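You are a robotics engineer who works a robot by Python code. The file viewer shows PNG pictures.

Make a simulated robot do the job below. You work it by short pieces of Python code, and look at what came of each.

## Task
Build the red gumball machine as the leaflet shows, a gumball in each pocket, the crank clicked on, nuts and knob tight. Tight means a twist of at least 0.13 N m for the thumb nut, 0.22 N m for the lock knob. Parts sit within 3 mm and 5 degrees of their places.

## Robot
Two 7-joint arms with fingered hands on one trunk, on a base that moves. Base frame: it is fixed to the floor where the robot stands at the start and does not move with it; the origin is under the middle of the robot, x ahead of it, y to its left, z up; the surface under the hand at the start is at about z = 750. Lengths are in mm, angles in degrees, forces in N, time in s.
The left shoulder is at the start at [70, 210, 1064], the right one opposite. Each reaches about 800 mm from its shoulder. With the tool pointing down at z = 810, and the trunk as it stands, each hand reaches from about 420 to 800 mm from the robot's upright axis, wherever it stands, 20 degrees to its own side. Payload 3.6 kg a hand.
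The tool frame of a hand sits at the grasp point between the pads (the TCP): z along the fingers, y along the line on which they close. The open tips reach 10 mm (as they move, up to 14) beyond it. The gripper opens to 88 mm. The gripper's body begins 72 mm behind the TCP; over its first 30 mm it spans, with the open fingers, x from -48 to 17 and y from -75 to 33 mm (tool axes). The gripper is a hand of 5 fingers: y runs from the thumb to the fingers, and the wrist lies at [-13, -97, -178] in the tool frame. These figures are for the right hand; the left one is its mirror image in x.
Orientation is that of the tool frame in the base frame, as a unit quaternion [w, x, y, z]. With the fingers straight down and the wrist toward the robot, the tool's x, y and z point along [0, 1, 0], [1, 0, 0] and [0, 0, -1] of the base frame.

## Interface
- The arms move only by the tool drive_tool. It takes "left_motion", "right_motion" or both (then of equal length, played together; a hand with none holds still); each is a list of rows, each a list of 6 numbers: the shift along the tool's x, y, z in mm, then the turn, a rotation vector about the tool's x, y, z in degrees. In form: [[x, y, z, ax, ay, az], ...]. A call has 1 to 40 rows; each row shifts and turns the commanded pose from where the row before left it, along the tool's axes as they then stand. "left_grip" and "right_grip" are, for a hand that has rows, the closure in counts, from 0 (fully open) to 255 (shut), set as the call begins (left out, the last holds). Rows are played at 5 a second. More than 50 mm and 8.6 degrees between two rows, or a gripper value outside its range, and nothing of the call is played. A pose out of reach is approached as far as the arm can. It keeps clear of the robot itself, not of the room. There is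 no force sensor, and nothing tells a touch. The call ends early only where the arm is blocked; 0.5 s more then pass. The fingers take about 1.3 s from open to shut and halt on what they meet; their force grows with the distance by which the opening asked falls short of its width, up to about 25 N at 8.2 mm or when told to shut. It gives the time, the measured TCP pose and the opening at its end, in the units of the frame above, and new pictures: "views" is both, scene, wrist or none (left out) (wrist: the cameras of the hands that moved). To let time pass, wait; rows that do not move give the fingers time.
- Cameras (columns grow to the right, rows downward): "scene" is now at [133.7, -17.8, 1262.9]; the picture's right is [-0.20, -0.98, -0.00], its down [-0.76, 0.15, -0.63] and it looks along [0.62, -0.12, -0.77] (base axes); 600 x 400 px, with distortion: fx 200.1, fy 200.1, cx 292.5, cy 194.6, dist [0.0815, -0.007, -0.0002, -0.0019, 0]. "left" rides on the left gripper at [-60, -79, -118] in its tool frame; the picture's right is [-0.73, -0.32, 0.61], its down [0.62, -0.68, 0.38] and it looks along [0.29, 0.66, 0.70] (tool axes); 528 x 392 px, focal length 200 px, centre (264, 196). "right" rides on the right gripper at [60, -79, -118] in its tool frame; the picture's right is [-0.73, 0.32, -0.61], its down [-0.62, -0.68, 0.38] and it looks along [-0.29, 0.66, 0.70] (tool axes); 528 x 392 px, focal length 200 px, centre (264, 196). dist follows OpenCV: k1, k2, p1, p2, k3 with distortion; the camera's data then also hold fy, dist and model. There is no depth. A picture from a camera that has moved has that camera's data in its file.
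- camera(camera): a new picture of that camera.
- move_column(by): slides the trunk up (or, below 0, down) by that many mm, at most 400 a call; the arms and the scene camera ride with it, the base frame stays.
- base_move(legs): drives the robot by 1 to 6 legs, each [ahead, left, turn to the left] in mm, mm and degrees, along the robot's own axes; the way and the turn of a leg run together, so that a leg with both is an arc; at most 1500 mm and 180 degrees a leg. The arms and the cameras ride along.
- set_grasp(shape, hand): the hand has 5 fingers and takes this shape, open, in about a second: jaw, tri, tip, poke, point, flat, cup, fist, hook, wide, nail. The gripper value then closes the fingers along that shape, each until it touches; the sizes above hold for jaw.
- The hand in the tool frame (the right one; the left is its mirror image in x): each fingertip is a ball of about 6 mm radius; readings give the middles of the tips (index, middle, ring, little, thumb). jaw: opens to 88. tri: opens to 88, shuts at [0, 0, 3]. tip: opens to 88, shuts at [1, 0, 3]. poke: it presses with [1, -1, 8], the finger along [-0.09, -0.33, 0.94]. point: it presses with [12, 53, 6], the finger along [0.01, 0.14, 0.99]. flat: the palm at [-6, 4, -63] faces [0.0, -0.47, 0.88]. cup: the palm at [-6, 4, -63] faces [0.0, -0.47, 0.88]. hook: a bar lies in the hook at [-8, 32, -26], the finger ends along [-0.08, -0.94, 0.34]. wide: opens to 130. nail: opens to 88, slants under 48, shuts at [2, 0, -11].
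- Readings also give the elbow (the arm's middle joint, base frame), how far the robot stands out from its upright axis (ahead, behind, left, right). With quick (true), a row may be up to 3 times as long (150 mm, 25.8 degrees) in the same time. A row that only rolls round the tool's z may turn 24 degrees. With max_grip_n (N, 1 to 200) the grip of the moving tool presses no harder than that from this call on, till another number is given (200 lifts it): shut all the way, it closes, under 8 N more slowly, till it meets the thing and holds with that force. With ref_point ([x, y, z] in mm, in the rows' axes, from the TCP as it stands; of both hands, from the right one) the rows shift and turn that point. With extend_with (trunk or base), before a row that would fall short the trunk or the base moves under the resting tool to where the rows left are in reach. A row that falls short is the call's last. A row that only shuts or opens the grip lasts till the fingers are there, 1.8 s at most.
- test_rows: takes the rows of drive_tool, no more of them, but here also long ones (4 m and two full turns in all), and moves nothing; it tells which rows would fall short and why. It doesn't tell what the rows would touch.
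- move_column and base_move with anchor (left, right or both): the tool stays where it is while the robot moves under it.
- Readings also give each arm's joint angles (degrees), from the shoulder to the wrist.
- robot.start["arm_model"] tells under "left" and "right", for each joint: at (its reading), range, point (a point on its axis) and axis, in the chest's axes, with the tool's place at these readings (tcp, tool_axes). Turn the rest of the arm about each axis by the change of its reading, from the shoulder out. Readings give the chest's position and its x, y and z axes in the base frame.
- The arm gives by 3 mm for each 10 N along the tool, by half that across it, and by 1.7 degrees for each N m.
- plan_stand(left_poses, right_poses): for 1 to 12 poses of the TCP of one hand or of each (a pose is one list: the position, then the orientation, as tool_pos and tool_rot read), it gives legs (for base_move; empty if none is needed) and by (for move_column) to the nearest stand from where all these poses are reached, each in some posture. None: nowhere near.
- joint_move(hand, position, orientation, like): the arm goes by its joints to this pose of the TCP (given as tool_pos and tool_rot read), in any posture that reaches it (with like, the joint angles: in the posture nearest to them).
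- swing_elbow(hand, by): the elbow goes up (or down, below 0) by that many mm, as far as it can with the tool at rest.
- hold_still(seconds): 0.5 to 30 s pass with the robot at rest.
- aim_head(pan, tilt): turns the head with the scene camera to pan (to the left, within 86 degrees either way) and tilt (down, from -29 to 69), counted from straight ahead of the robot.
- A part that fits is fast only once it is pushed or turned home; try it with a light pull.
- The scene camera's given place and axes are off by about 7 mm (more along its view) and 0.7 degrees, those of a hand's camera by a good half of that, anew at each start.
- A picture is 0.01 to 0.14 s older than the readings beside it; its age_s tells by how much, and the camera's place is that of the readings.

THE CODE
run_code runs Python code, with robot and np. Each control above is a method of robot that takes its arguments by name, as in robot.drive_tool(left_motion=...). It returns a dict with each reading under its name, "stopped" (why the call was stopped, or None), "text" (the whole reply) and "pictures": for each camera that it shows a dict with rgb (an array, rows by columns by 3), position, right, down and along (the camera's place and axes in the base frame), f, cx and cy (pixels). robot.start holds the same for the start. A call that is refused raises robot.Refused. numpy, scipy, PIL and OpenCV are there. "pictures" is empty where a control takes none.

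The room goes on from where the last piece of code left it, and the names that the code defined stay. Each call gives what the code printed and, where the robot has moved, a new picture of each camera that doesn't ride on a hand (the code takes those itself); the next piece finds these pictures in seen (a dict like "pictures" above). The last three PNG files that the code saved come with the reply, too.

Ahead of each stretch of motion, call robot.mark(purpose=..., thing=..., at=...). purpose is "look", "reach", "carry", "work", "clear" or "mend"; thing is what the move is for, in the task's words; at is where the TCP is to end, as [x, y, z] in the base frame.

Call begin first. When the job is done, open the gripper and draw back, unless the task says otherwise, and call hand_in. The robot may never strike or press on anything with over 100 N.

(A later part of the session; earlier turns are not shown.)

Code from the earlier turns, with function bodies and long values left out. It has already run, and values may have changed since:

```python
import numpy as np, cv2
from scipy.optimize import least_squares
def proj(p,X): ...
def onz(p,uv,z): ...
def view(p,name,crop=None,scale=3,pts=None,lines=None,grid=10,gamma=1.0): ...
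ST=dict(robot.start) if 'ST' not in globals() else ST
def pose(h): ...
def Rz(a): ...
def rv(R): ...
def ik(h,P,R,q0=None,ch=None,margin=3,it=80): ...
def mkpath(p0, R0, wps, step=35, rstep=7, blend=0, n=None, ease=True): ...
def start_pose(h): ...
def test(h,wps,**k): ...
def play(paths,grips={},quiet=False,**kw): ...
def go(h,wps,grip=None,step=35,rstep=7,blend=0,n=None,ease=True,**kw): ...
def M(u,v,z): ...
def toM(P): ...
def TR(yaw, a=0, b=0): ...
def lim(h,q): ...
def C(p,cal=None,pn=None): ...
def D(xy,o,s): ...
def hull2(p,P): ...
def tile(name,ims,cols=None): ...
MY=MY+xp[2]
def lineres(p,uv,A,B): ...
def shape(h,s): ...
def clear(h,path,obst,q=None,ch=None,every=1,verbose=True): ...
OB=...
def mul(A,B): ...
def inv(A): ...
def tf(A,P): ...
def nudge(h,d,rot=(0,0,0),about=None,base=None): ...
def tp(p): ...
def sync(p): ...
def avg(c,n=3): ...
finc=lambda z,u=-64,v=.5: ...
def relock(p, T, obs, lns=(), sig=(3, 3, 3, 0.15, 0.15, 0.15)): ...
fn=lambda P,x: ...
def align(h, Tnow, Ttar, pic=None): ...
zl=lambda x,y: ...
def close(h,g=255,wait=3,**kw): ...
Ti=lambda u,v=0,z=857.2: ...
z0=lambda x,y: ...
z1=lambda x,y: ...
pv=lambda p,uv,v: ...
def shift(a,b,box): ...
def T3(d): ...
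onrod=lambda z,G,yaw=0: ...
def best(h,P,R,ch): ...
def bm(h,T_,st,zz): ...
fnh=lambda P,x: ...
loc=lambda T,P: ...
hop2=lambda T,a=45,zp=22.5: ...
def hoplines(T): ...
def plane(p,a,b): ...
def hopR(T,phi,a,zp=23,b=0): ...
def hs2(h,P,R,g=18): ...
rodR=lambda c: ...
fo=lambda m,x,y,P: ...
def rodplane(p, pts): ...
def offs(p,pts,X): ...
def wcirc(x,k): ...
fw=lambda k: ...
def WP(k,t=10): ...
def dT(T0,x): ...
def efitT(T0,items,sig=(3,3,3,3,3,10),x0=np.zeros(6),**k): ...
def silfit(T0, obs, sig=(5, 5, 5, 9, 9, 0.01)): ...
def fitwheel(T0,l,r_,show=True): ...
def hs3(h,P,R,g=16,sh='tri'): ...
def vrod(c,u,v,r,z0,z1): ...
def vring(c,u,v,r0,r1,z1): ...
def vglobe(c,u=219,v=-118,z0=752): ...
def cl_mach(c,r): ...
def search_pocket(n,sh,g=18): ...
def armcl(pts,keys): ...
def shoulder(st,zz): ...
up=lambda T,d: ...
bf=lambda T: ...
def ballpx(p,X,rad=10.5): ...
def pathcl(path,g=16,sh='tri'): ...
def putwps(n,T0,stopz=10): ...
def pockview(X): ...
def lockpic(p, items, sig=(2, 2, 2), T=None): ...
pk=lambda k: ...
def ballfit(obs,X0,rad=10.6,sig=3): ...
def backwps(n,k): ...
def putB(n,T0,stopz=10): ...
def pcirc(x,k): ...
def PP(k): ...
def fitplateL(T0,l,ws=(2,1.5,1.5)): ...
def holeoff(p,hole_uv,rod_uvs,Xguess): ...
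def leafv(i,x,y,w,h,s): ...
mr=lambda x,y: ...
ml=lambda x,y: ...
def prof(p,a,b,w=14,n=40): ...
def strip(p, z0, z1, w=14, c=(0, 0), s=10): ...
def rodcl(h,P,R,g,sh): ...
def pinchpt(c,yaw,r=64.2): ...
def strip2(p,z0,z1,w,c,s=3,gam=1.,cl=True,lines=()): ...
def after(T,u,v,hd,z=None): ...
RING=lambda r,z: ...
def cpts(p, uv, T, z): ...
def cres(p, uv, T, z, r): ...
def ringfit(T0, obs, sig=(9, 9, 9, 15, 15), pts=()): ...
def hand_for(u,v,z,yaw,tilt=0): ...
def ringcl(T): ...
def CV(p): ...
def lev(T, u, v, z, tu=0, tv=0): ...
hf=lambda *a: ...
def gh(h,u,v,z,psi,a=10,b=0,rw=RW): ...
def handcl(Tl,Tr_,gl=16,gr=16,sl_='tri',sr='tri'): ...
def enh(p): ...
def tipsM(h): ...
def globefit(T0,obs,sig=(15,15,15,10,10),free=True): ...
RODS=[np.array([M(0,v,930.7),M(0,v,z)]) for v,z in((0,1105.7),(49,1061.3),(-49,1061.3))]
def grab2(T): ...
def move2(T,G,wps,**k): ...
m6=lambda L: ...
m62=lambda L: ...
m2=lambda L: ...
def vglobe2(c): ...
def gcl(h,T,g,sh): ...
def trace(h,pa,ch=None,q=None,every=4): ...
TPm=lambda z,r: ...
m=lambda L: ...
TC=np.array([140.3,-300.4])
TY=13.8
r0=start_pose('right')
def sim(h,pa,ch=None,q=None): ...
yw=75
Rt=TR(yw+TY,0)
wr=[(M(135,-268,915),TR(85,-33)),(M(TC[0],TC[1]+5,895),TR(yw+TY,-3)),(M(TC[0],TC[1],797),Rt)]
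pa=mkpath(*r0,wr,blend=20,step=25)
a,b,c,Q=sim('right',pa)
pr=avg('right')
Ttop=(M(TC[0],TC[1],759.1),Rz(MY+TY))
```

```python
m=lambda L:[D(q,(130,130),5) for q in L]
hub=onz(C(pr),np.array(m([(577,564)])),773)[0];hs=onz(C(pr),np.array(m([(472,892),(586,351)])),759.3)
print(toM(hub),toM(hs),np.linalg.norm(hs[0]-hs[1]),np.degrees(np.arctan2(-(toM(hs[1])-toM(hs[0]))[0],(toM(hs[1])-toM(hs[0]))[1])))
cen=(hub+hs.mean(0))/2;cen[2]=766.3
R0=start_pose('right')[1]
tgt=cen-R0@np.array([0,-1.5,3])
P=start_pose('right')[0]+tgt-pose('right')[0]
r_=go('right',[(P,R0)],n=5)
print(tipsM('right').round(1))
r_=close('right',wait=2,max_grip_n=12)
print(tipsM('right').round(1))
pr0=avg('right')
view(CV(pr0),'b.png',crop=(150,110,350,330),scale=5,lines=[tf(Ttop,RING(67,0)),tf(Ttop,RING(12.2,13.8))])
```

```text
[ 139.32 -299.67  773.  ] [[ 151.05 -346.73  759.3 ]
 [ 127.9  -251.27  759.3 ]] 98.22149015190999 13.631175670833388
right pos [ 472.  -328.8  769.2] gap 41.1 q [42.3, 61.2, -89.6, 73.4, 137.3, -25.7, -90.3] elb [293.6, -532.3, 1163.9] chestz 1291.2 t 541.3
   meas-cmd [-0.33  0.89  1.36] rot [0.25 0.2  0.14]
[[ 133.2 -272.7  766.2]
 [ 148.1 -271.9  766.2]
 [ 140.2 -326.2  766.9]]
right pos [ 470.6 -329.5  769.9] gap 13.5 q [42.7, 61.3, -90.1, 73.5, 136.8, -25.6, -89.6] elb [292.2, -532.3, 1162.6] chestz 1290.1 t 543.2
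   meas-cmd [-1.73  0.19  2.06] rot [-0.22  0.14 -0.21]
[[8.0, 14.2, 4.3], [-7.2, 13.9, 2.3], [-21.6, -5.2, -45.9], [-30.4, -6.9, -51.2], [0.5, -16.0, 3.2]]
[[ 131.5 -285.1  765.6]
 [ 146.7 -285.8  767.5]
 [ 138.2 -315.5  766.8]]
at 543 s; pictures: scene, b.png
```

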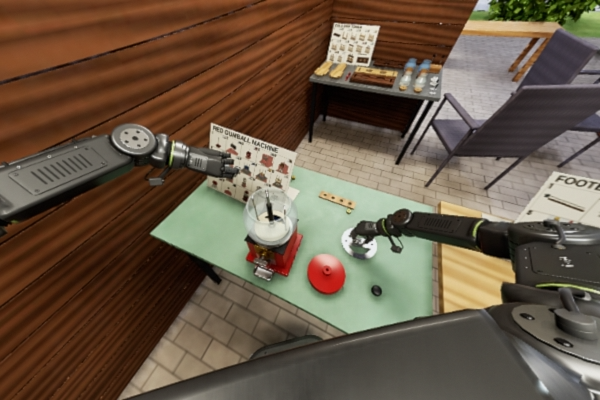

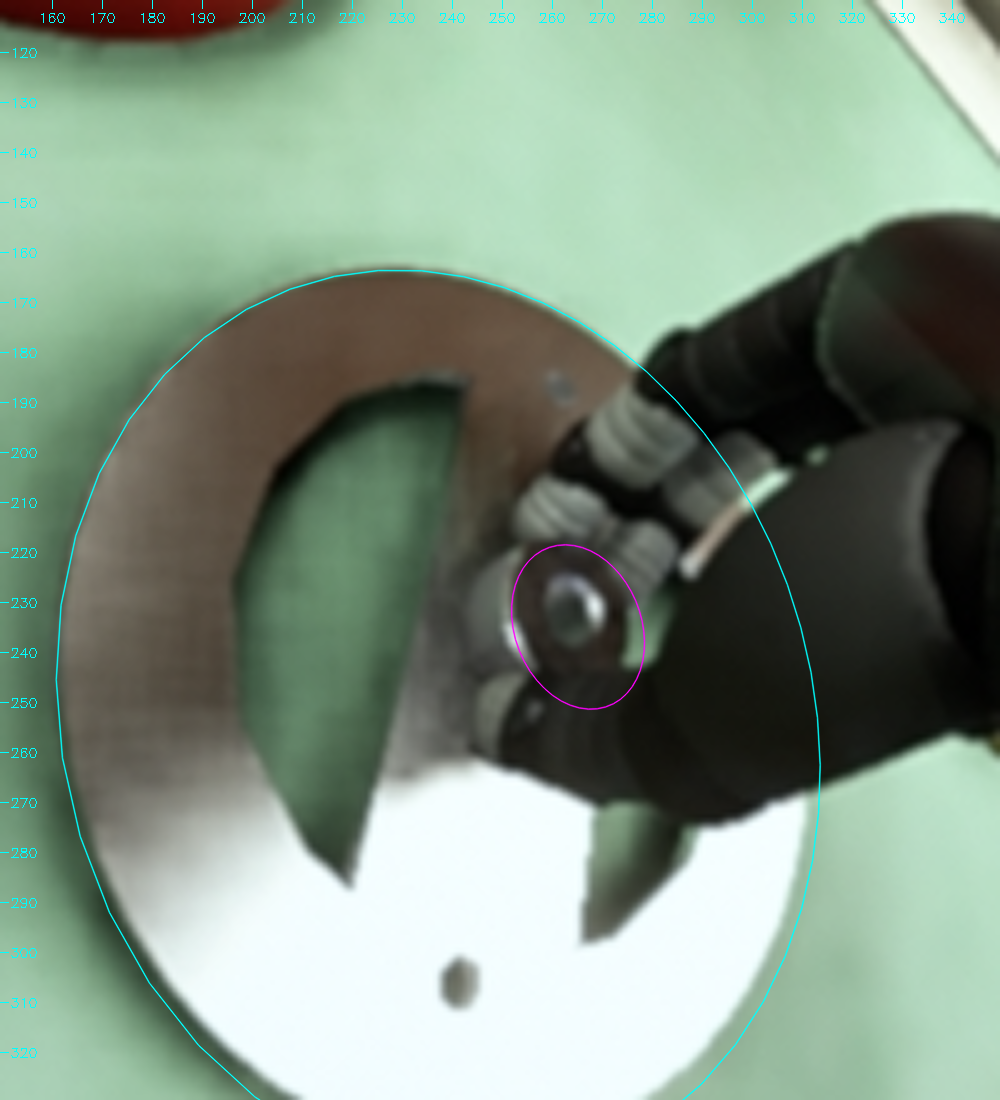

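```python
robot.mark(purpose='carry',thing='top ring',at=[float(x) for x in M(0,0,1060)])
r_=go('right',[nudge('right',(0,0,25))],n=4)
pr=avg('right');print(ST['right_fingertips'])
tile('a.png',[view(CV(p),'x.png',crop=(150,140,330,350),scale=5) for p in(pr0,pr)])
```

```text
right pos [ 471.5 -330.4  793. ] gap 13.4 q [47.6, 64.6, -94.5, 78.7, 136.2, -24.6, -86.6] elb [295.5, -540.7, 1182.5] chestz 1290.8 t 544.7
   meas-cmd [-0.83 -0.71  0.16] rot [0.01 0.11 0.03]
[[7.2, 12.7, 3.6], [-6.8, 12.6, 3.3], [-20.1, -5.3, -54.1], [-31.3, -5.7, -58.4], [-0.7, -15.1, 2.7]]
at 545 s; pictures: scene, x.png, a.png
```

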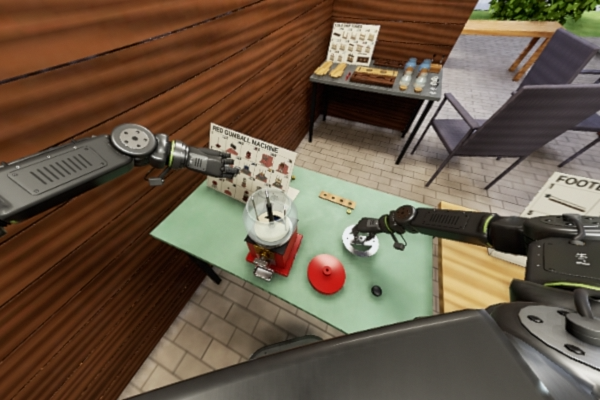

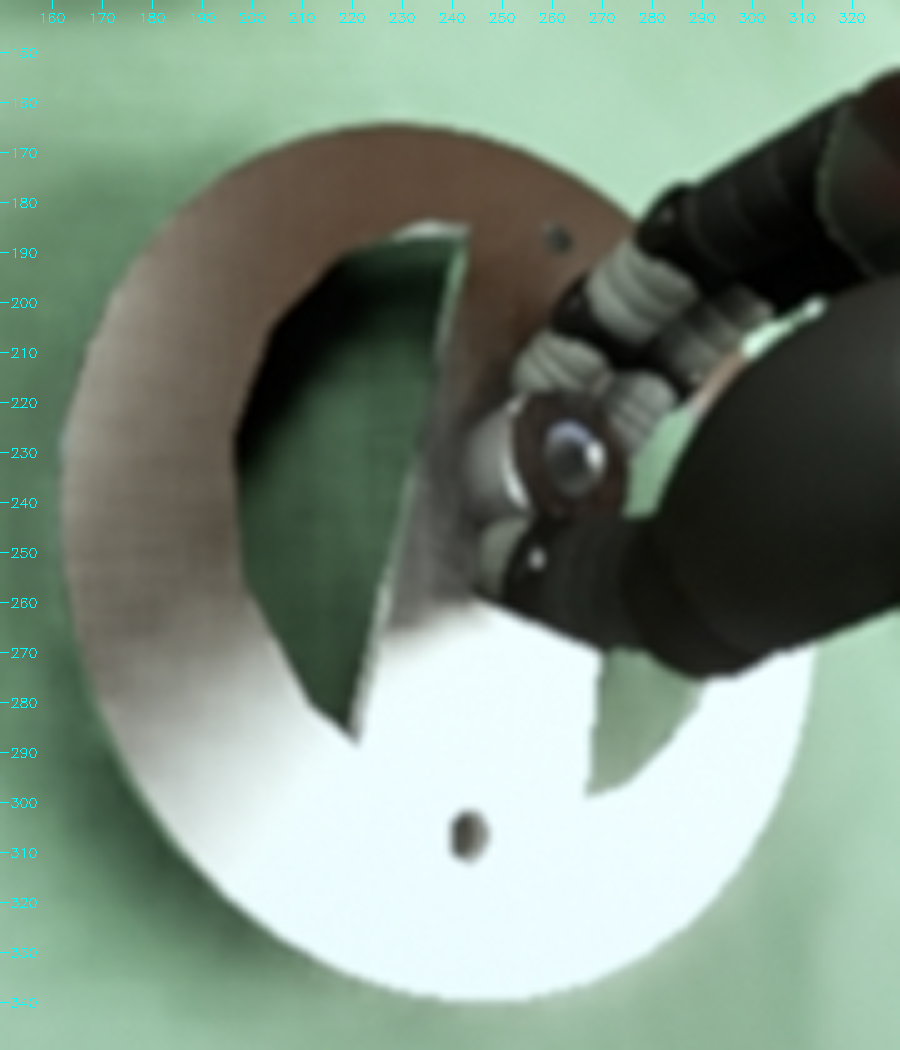

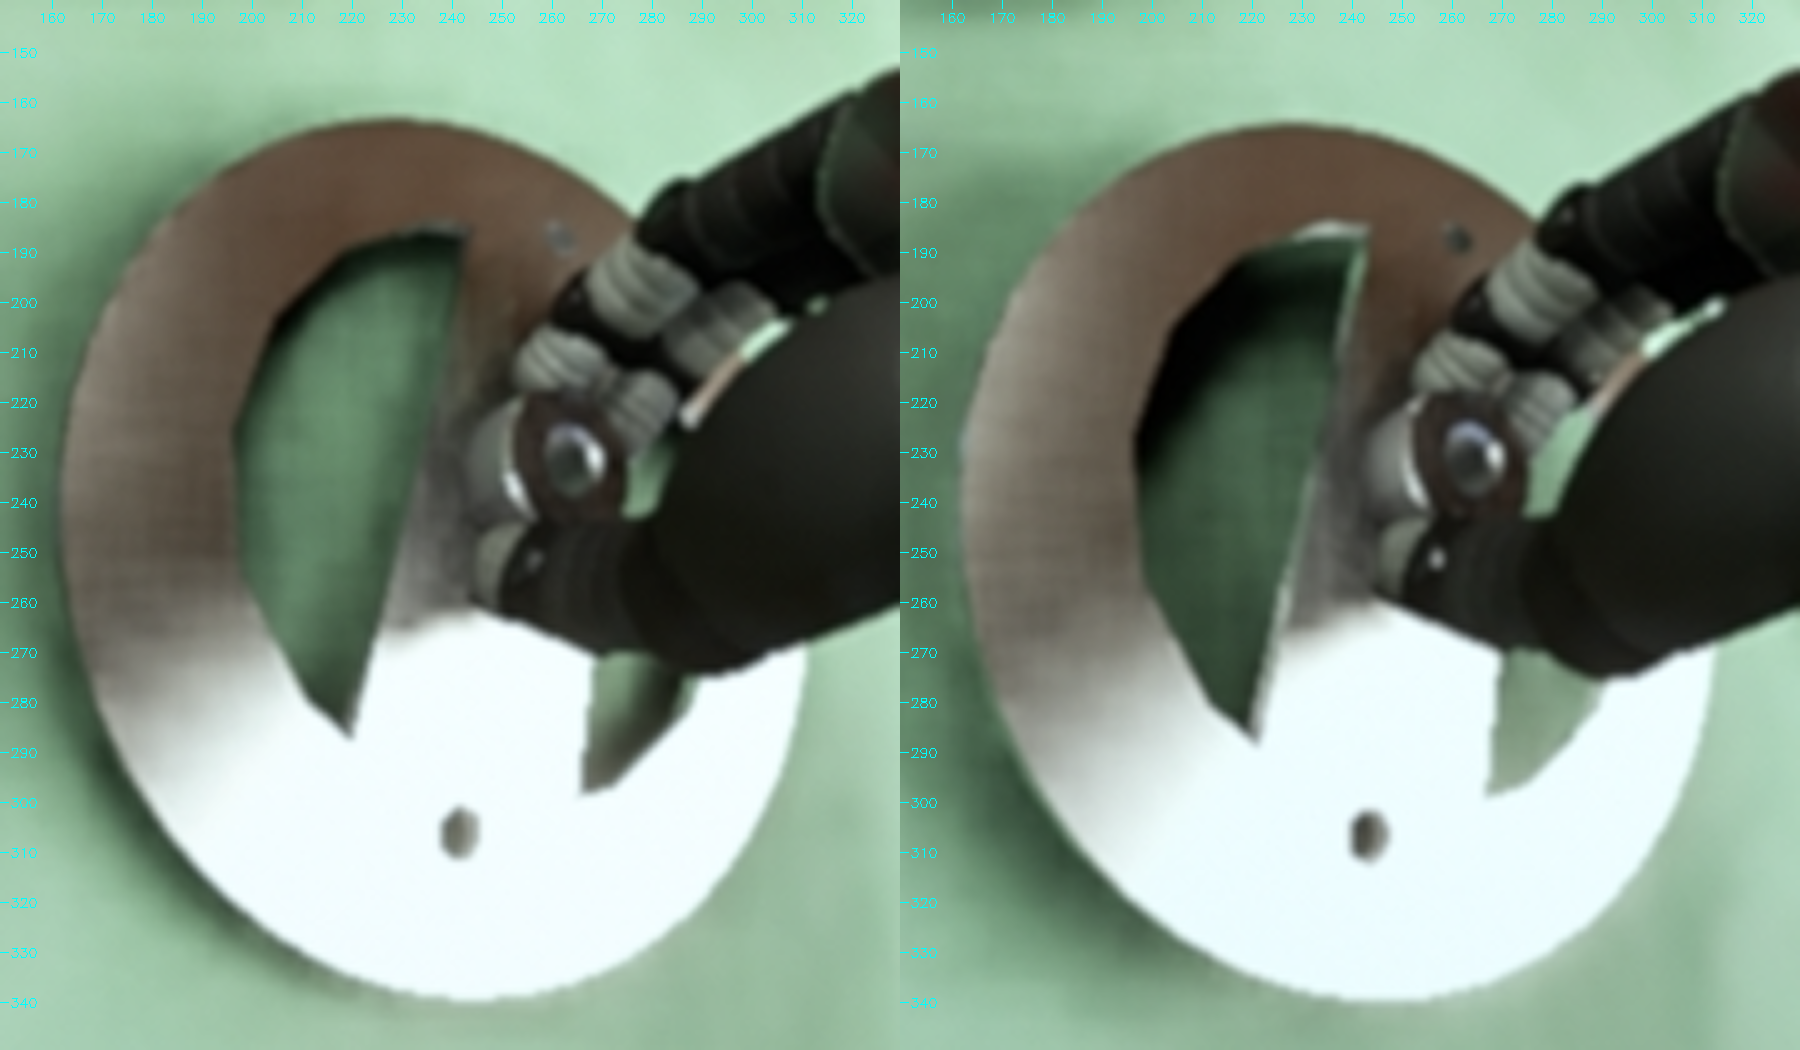

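```python
RT,HH=67.,13.8
def topfit(T0,obs,sig=(9,9,9,9,9,9)):
    # obs: (picture, rim pixels, [(pixel, model point)], shift)
    def f(x):
        T=dT(T0,x);r=[]
        for p,rim,pts,n in obs:
            Tn=(T[0]+Rz(MY)@np.array(n,float),T[1])
            if len(rim): r.append(cres(p,rim,Tn,0,RT))
            r+=[1.5*(proj(C(p),tf(Tn,np.array([X],float)))[0]-q) for q,X in pts]
        return np.r_[np.concatenate(r),x/np.array(sig)]
    o=least_squares(f,np.zeros(6),jac=lambda x:np.array([(f(x+d)-f(x-d))/.1 for d in np.eye(6)*.05]).T);T=dT(T0,o.x)
    print('pose',toM(T[0]).round(1),rv(Rz(-MY)@T[1]).round(1),'res',np.round(f(o.x)[:-6],1));return T
m=lambda L:[D(q,(150,140),5) for q in L]
rim=m([(395,123),(500,138),(600,185),(280,143),(170,220),(90,340),(61,480),(72,620),(120,770),(220,905),(340,975),(480,1001),(620,975),(730,900),(795,780)])
Tt=topfit((M(139.5,-299.5,784),Rz(MY+TY)),[(pr,rim,[(m([(468,835)])[0],(0,-49,0)),(m([(558,239)])[0],(0,49,0)),(m([(575,457)])[0],(0,0,HH))],(0,0,0))])
Gt=mul(inv(pose('right')),Tt);bias=pose('right')[0]-start_pose('right')[0]
ht=lambda u,v,z,yaw=0:mul((M(u,v,z),Rz(MY+yaw)),inv(Gt))
w=[ht(140,-290,880,12),ht(125,-135,1118,4),ht(40,-40,1126,0),ht(-1,0,1124,0)]
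pa=mkpath(*start_pose('right'),w,blend=35,step=32)
print(len(pa),test('right',w+[ht(0,0,1049)]).split('\n')[0],sim('right',pa)[:3],[handcl(pose('left'),T,15,14) for T in pa[-3:]])
r_=play({'right':pa})
pr=avg('right');pl=avg('left');Tn=mul(pose('right'),Gt);print(ST['right_fingertips'])
L_=[tf(Tn,RING(RT,0))]+RODS
view(CV(pr),'b.png',crop=(150,140,330,350),scale=5,lines=L_);view(CV(pl),'c.png',crop=(180,50,340,210),scale=7,gamma=.8,lines=L_[:1])
```

```text
pose [ 139.7 -298.   780.2] [-0.1 -2.9 14.2] res [-0.2 -0.  -0.   0.1 -0.6 -0.4 -0.9 -1.   0.5  1.6  0.2 -0.9 -0.2  1.  -0.3  0.8 -0.1  0.9  0.6 -0.7  1. ]
20 every row is in reach (27, np.float64(0.1), 9) [92.5, 72.9, 65.2]
right pos [ 386.5   -8.6 1137.3] gap 13.4 q [100.2, 38.2, -96.3, 118.0, 74.2, -56.3, 45.3] elb [387.6, -398.7, 1332.3] chestz 1289.6 t 549.6
   meas-cmd [-2.15  1.31  1.68] rot [-0.04  0.06  0.3 ]
[[7.2, 12.7, 3.6], [-6.8, 12.6, 3.3], [-21.0, -4.1, -55.8], [-31.3, -5.7, -58.4], [-0.7, -15.1, 2.7]]
at 550 s; pictures: scene, b.png, c.png
```

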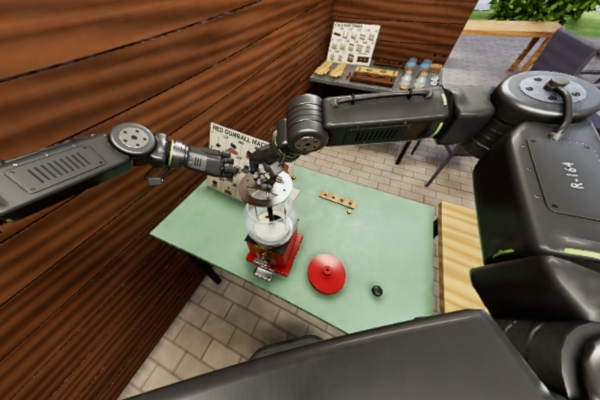

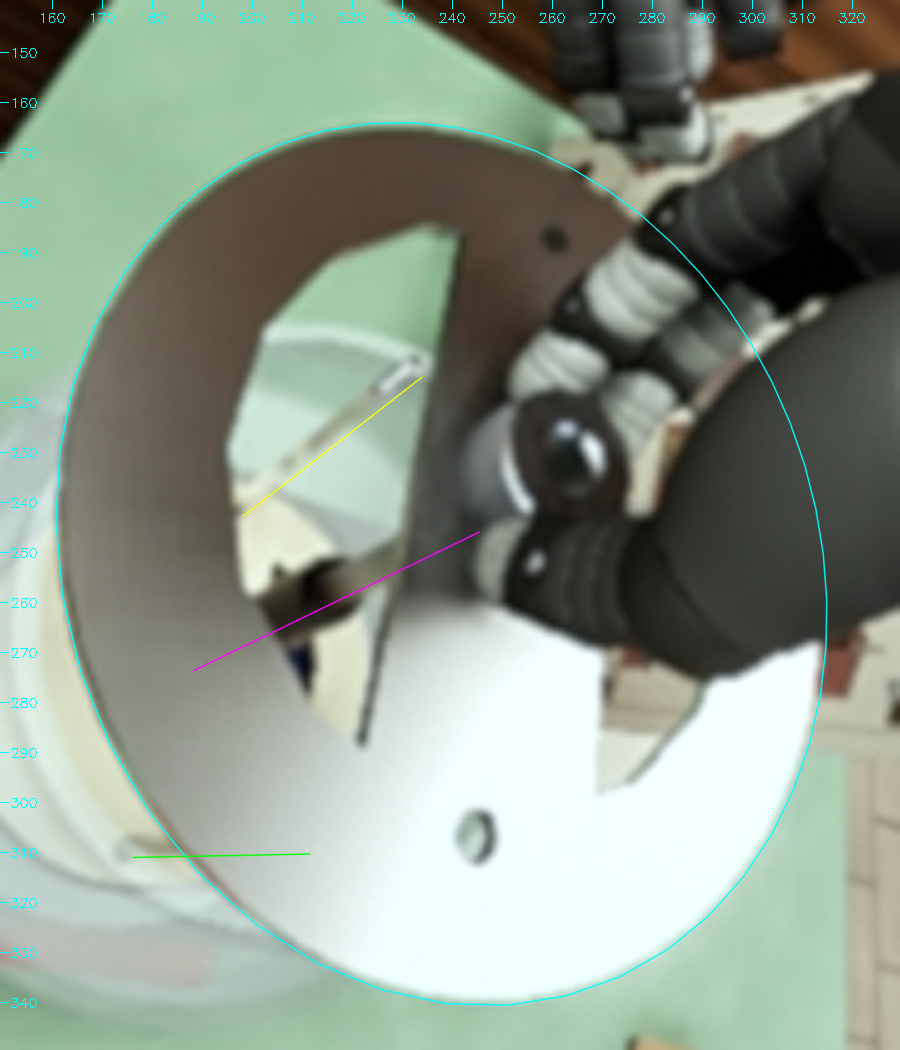

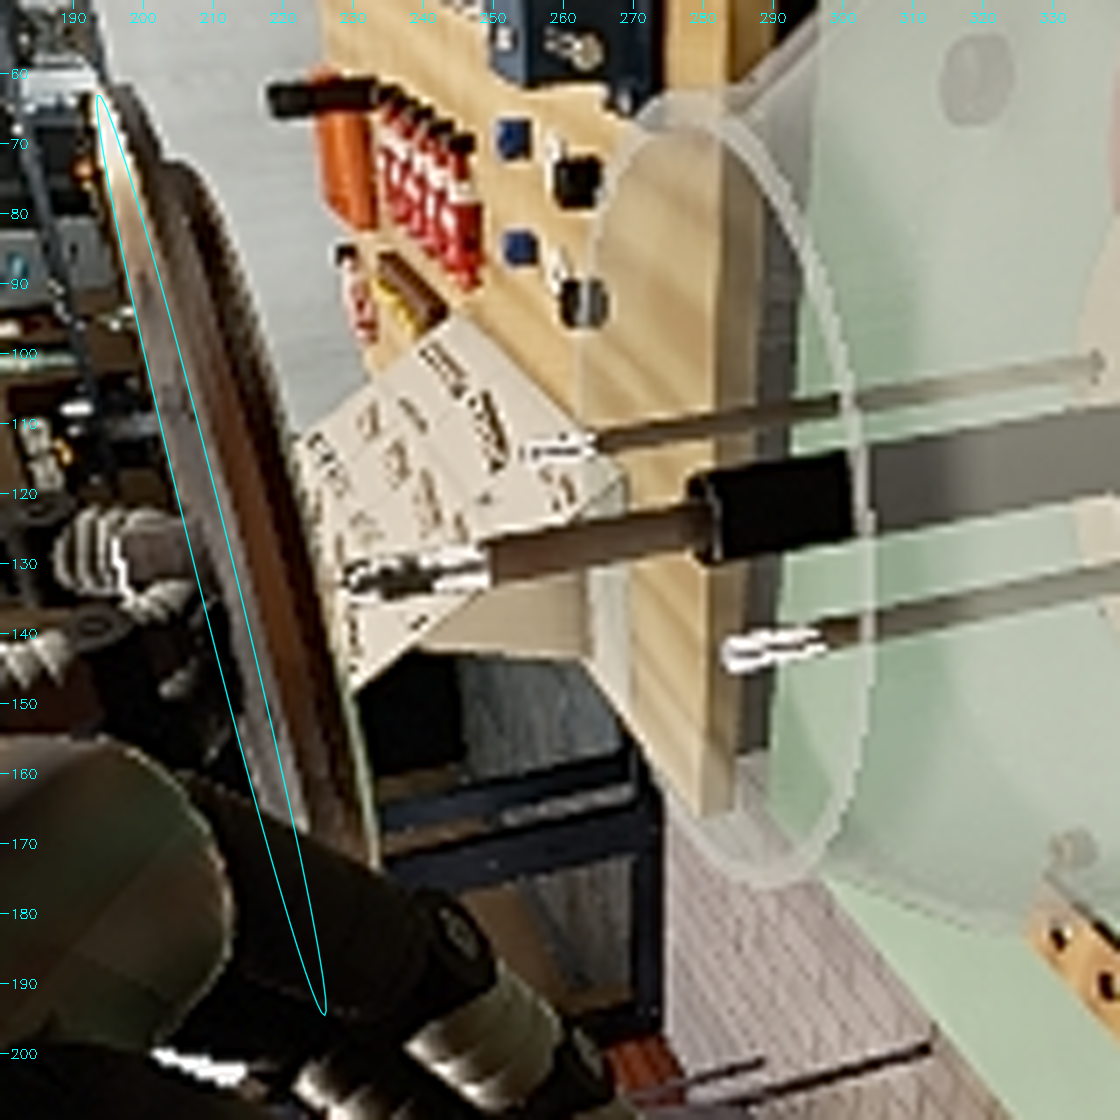

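```python
view(CV(pr),'b.png',crop=(165,170,290,325),scale=8,gamma=.8);view(CV(pl),'c.png',crop=(185,55,305,160),scale=11,gamma=.6)
tile('a.png',[strip(pl,1040,1150,75,s=8)])
```

```text
left right of the strip = [-0.93 -0.37  0.  ] x=0 at px 600
at 550 s; pictures: b.png, c.png, a.png
```

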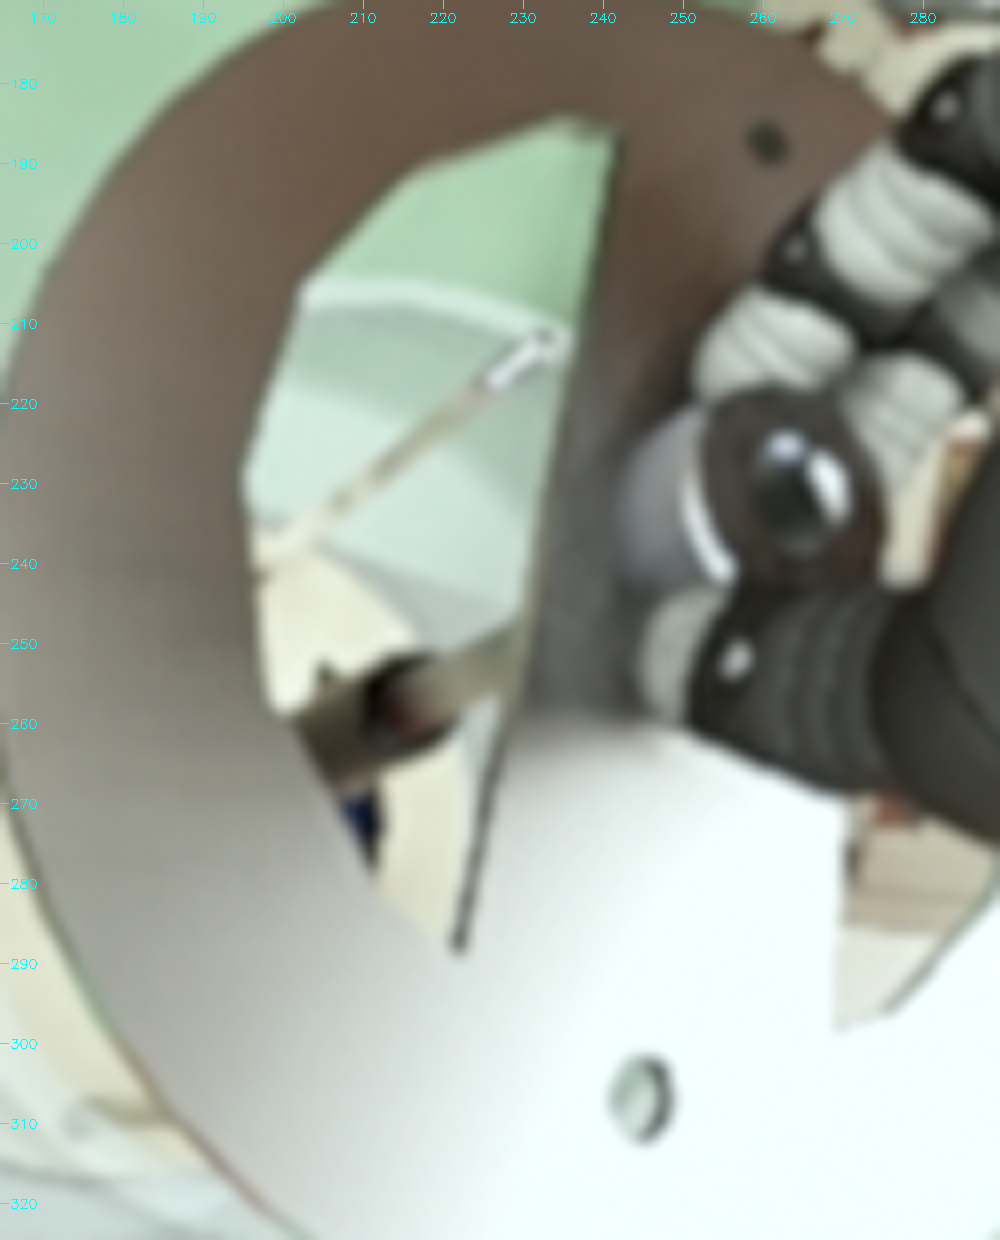

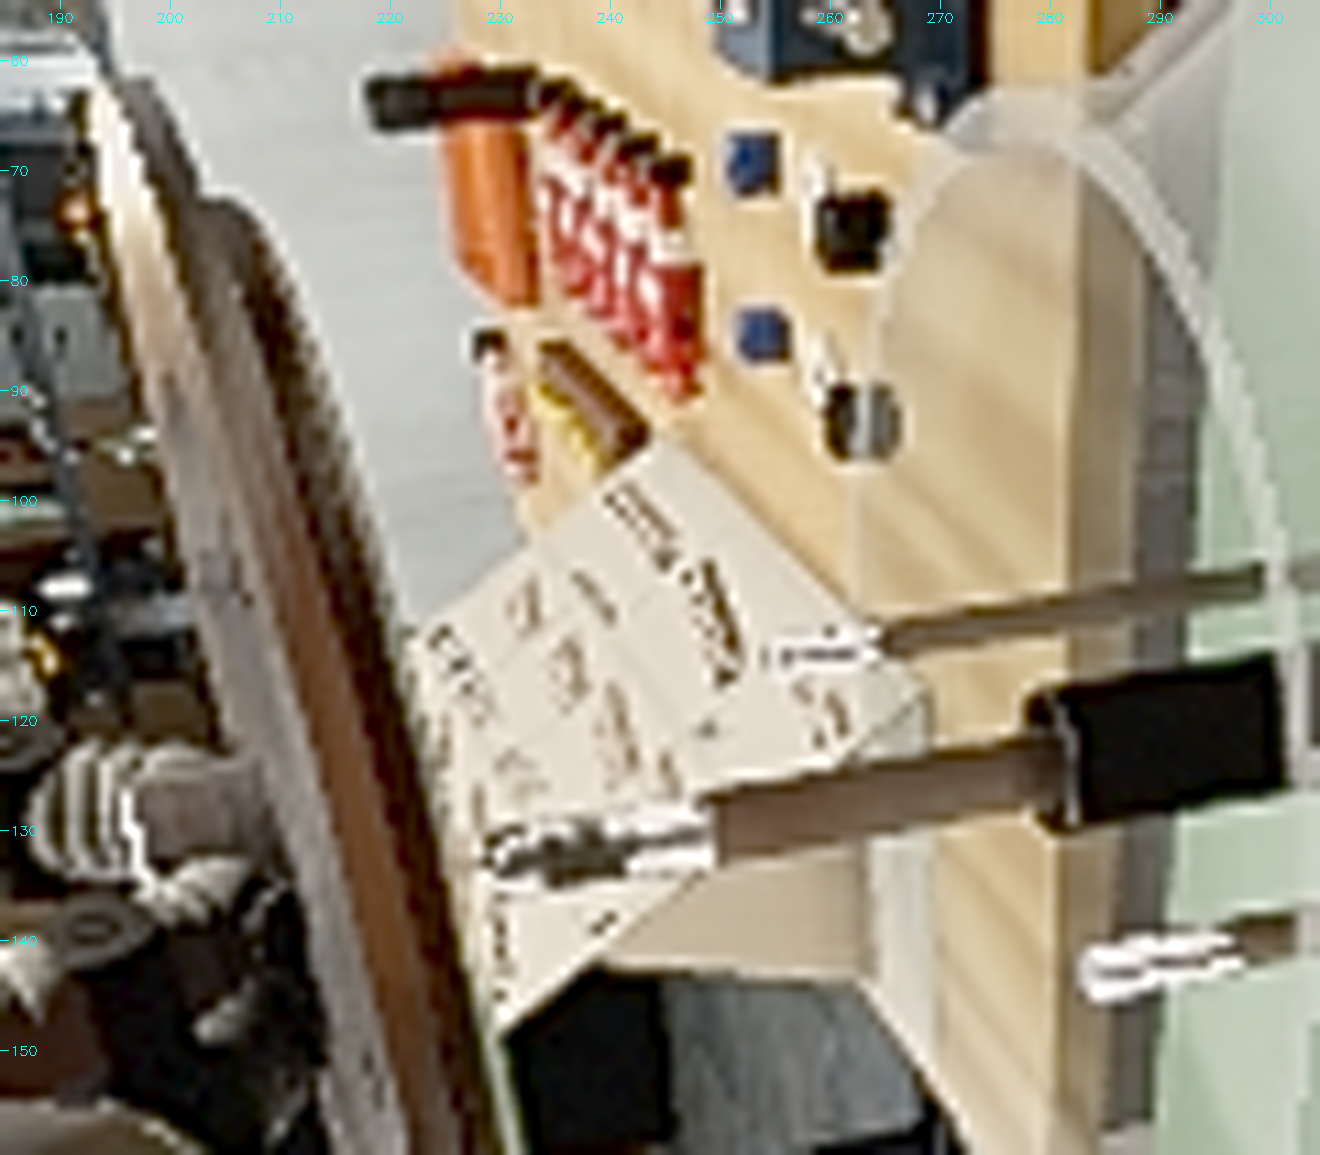

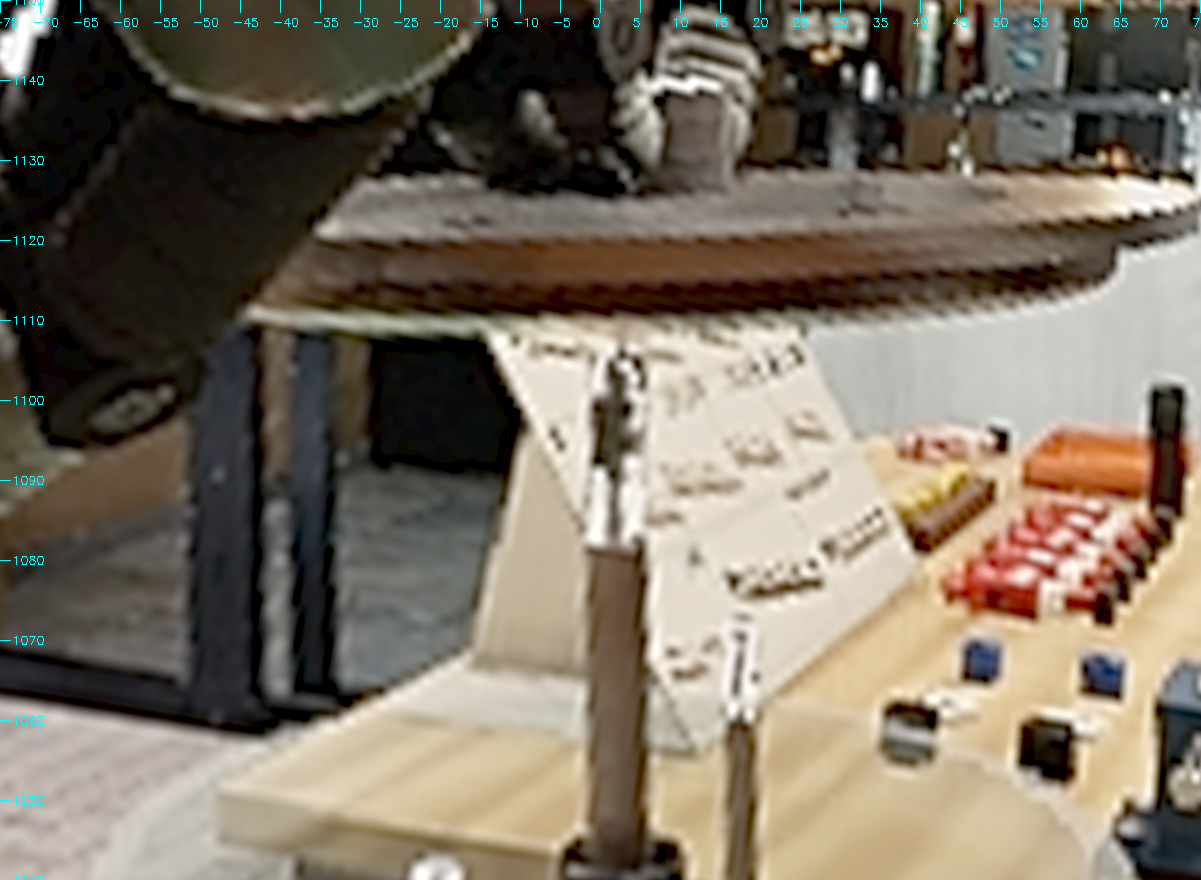

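```python
def cylpts(r,z0,z1): return np.r_[RING(r,z0)[:-1],RING(r,z1)[:-1]]
def silres(p,T,P,uv):
    u,e,L,n=hull2(C(p),tf(T,P));return (np.array(uv)@n.T-(u*n).sum(1)).max(1)
def relfit(T0,cams,sig=(9,9,9,9,9,9),sn=2.5):
    # cams: (picture, part residual function(T), machine points [(pixel,(u,v,z))], rod lines [(pixel,v)])
    def f(x):
        T=dT(T0,x[:6]);r=[]
        for k,(p,fn,mp,ml_) in enumerate(cams):
            n=Rz(MY)@x[6+3*k:9+3*k];r.append(fn((T[0]+n,T[1])))
            r+=[proj(C(p),(M(*X)+n)[None])[0]-q for q,X in mp]
            r+=[np.ravel(lineres(C(p),q,M(0,v,930)+n,M(0,v,1100)+n)) for q,v in ml_]
        return np.r_[np.concatenate(r),x[:6]/np.array(sig),x[6:]/sn]
    N=6+3*len(cams)
    o=least_squares(f,np.zeros(N),jac=lambda x:np.array([(f(x+d)-f(x-d))/.1 for d in np.eye(N)*.05]).T);T=dT(T0,o.x[:6])
    cov=np.linalg.inv(o.jac.T@o.jac);print('pose',toM(T[0]).round(1),rv(Rz(-MY)@T[1]).round(1),'shifts',o.x[6:].round(1),'sd',np.sqrt(np.diag(cov))[:6].round(1),'\nres',np.round(f(o.x)[:-N],1));return T,o.x[6:].reshape(-1,3)
m5=lambda L:[D(q,(150,140),5) for q in L];m8=lambda L:[D(q,(165,170),8) for q in L];m11=lambda L:[D(q,(185,55),11) for q in L]
rim=m5([(395,127),(500,141),(590,183),(280,148),(170,227),(92,345),(62,490),(75,625),(125,772),(225,905),(345,973),(485,999),(620,973),(730,897),(795,778)])
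pts=[(m8([(643,1099)])[0],(0,-49,0)),(m8([(768,143)])[0],(0,49,0)),(m8([(802,492)])[0],(0,0,HH))]
fR=lambda T:np.concatenate([cres(pr,rim,T,0,RT)]+[1.5*(proj(C(pr),tf(T,np.array([X],float)))[0]-q) for q,X in pts])
fL=lambda T:np.concatenate([silres(pl,T,cylpts(12.2,0,HH),m11([(180,747),(240,747)])),silres(pl,T,cylpts(RT,-4,0),m11([(120,76),(128,290),(200,660),(300,1010)])),cres(pl,m11([(190,290),(262,600),(335,900),(400,1130)]),T,0,RT)])
cams=[(pr,fR,[(m8([(545,340)])[0],(0,49,1061.3)),(m8([(412,703)])[0],(0,0,1044)),(m8([(78,1123)])[0],(0,-49,930.5))],[(q,49) for q in m8([(310,527),(400,455)])]+[(q,0) for q in m8([(500,668),(320,745)])]),
      (pl,fL,[(m11([(490,860)])[0],(0,0,1105.7)),(m11([(760,660)])[0],(0,-49,1061.3)),(m11([(1088,980)])[0],(0,49,1061.3))],[(q,0) for q in m11([(720,828),(1000,772),(1250,722)])]+[(m11([(1250,580)])[0],-49),(m11([(1280,932)])[0],49)])]
Tt,ns=relfit(Tn,cams)
print('foot of the bore',toM(tf(Tt,np.array([[0,0,-6.]]))[0]).round(1))
```

```text
pose [  -1.7   -0.5 1126.1] [-0.5  0.1  1.3] shifts [-1.7  1.9 -0.3 -3.2  1.  -0.2] sd [0.5 0.6 0.8 0.4 0.6 0.5] 
res [-0.3  0.  -0.1 -0.2 -1.  -0.5 -0.7 -0.8  0.5  1.5 -0.1 -1.  -0.5  0.6 -0.5  0.5 -0.6  0.4  0.6 -1.   1.   0.2  0.9  0.5 -0.2  0.9 -0.8 -0.9 -1.   1.1 -0.6
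  1.4  0.6 -0.1  0.   0.7 -0.5  0.7 -0.4 -0.5  0.6  0.2  0.1  0.7 -0.  -0.8 -1.2 -0.6 -0.   0.5  0.3 -0.5]
foot of the bore [  -1.7   -0.6 1120.1]
at 550 s; pictures: none, as the robot has not moved
```

```python
P,R=nudge('right',(2.0,0.7,-12),rot=(.5,-.1,-1.3),about=Tt[0])
Gt=mul(inv(start_pose('right')),Tt)
r_=go('right',[(P,R)],n=3)
pr=avg('right');pl=avg('left')
Tn=mul(start_pose('right'),Gt)
view(CV(pr),'b.png',crop=(155,160,290,345),scale=6,gamma=.8)
tile('a.png',[strip(pl,1040,1150,80,s=8)])
```

```text
right pos [ 389.9   -8.4 1125.2] gap 13.4 q [98.7, 38.1, -97.0, 118.1, 70.6, -55.9, 48.1] elb [388.9, -397.3, 1325.2] chestz 1289.6 t 550.8
   meas-cmd [-0.84  1.26  1.57] rot [-0.02  0.02 -0.08]
left right of the strip = [-0.93 -0.37  0.  ] x=0 at px 640
at 551 s; pictures: scene, b.png, a.png
```

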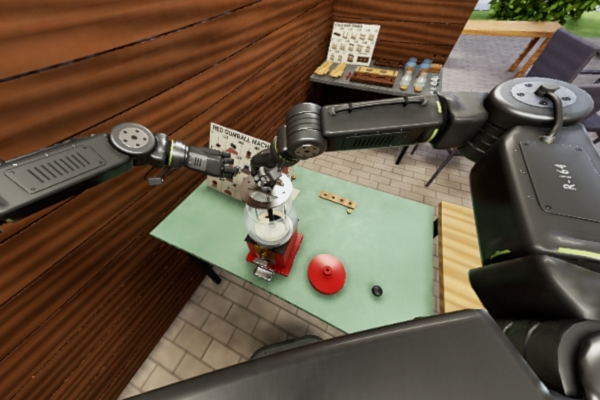

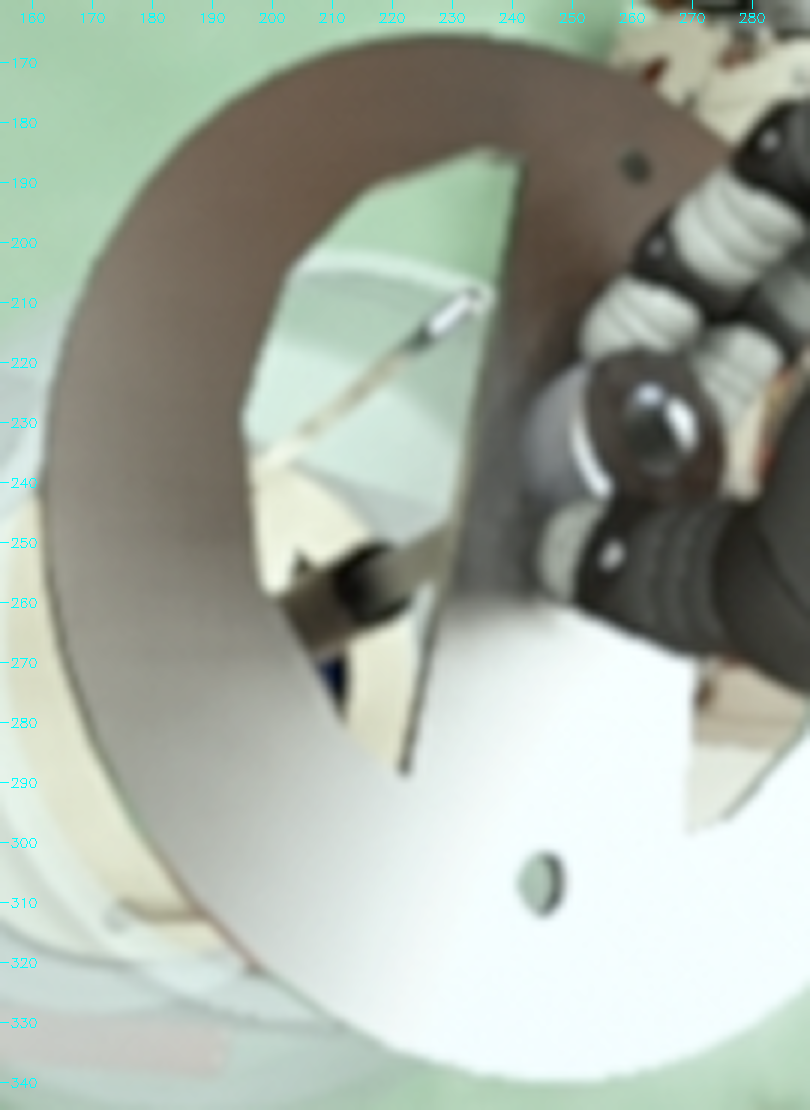

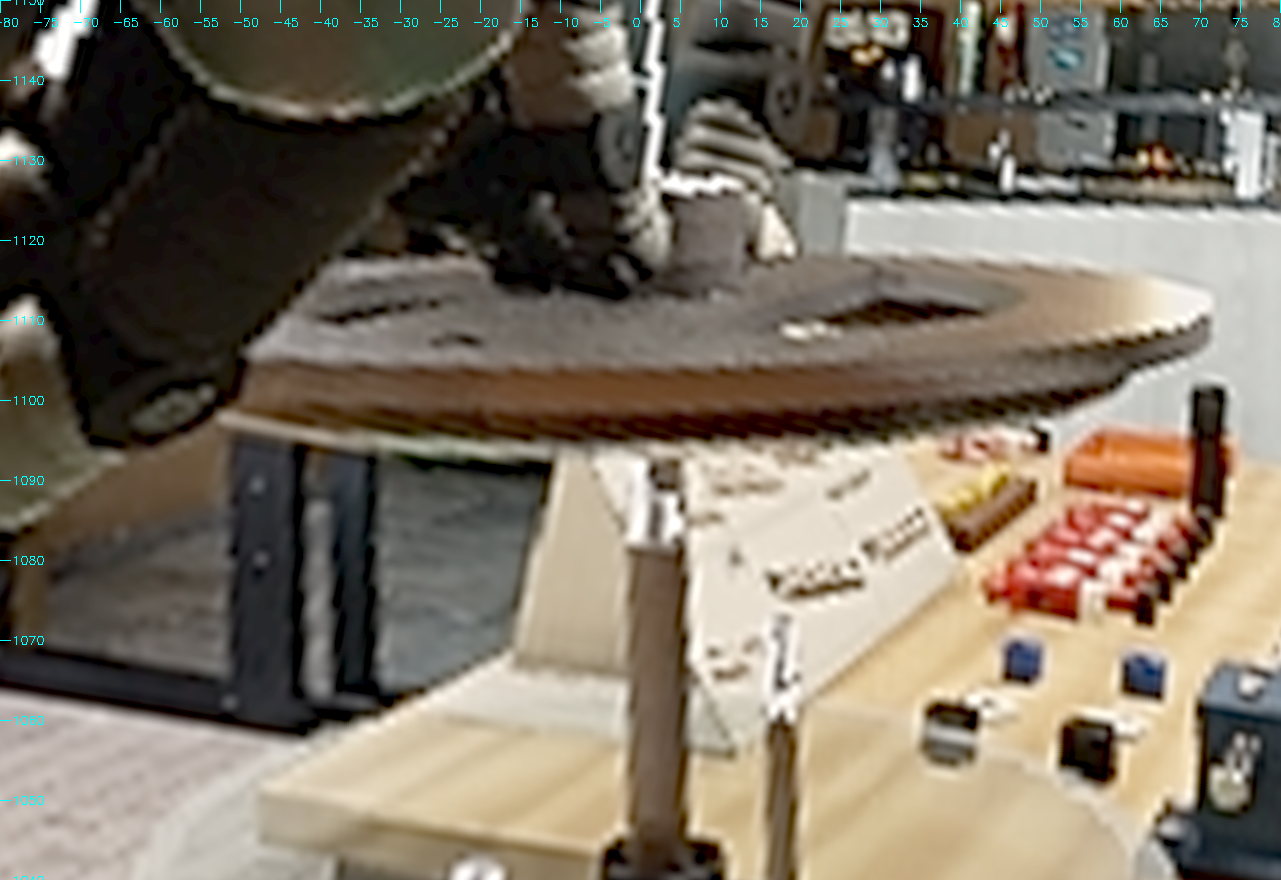

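```python
tile('a.png',[strip(pr,1000,1150,30,s=8)])
```

```text
right right of the strip = [ 0.63 -0.78  0.  ] x=0 at px 240
at 551 s; pictures: a.png
```

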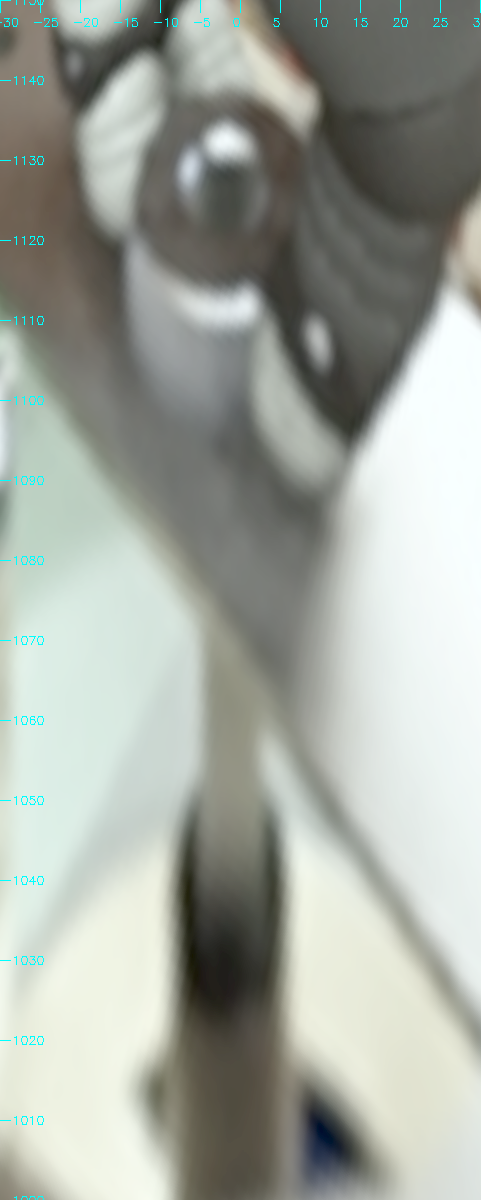

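```python
b0=start_pose('right')
w=[nudge('right',(0,-1.4,-1),base=b0)+(1,),nudge('right',(0,-1.4,-24),base=b0)+(7,)]
r_=go('right',w,ease=False)
pr=avg('right');pl=avg('left');print(ST['right_fingertips'])
view(CV(pr),'b.png',crop=(155,160,290,345),scale=6,gamma=.8)
tile('a.png',[strip(pl,1030,1140,80,s=8)])
```

```text
right pos [ 390.1   -9.4 1101.6] gap 13.3 q [96.3, 38.2, -99.4, 118.4, 66.2, -53.6, 49.6] elb [390.7, -397.5, 1316.0] chestz 1291.3 t 552.6
   meas-cmd [-0.38  1.64  1.97] rot [-0.02  0.02 -0.08]
[[8.9, 13.8, 3.1], [-8.1, 12.9, 2.6], [-21.0, -4.1, -55.8], [-31.3, -5.7, -58.4], [-0.7, -15.1, 2.7]]
left right of the strip = [-0.93 -0.37  0.  ] x=0 at px 640
at 553 s; pictures: scene, b.png, a.png
```

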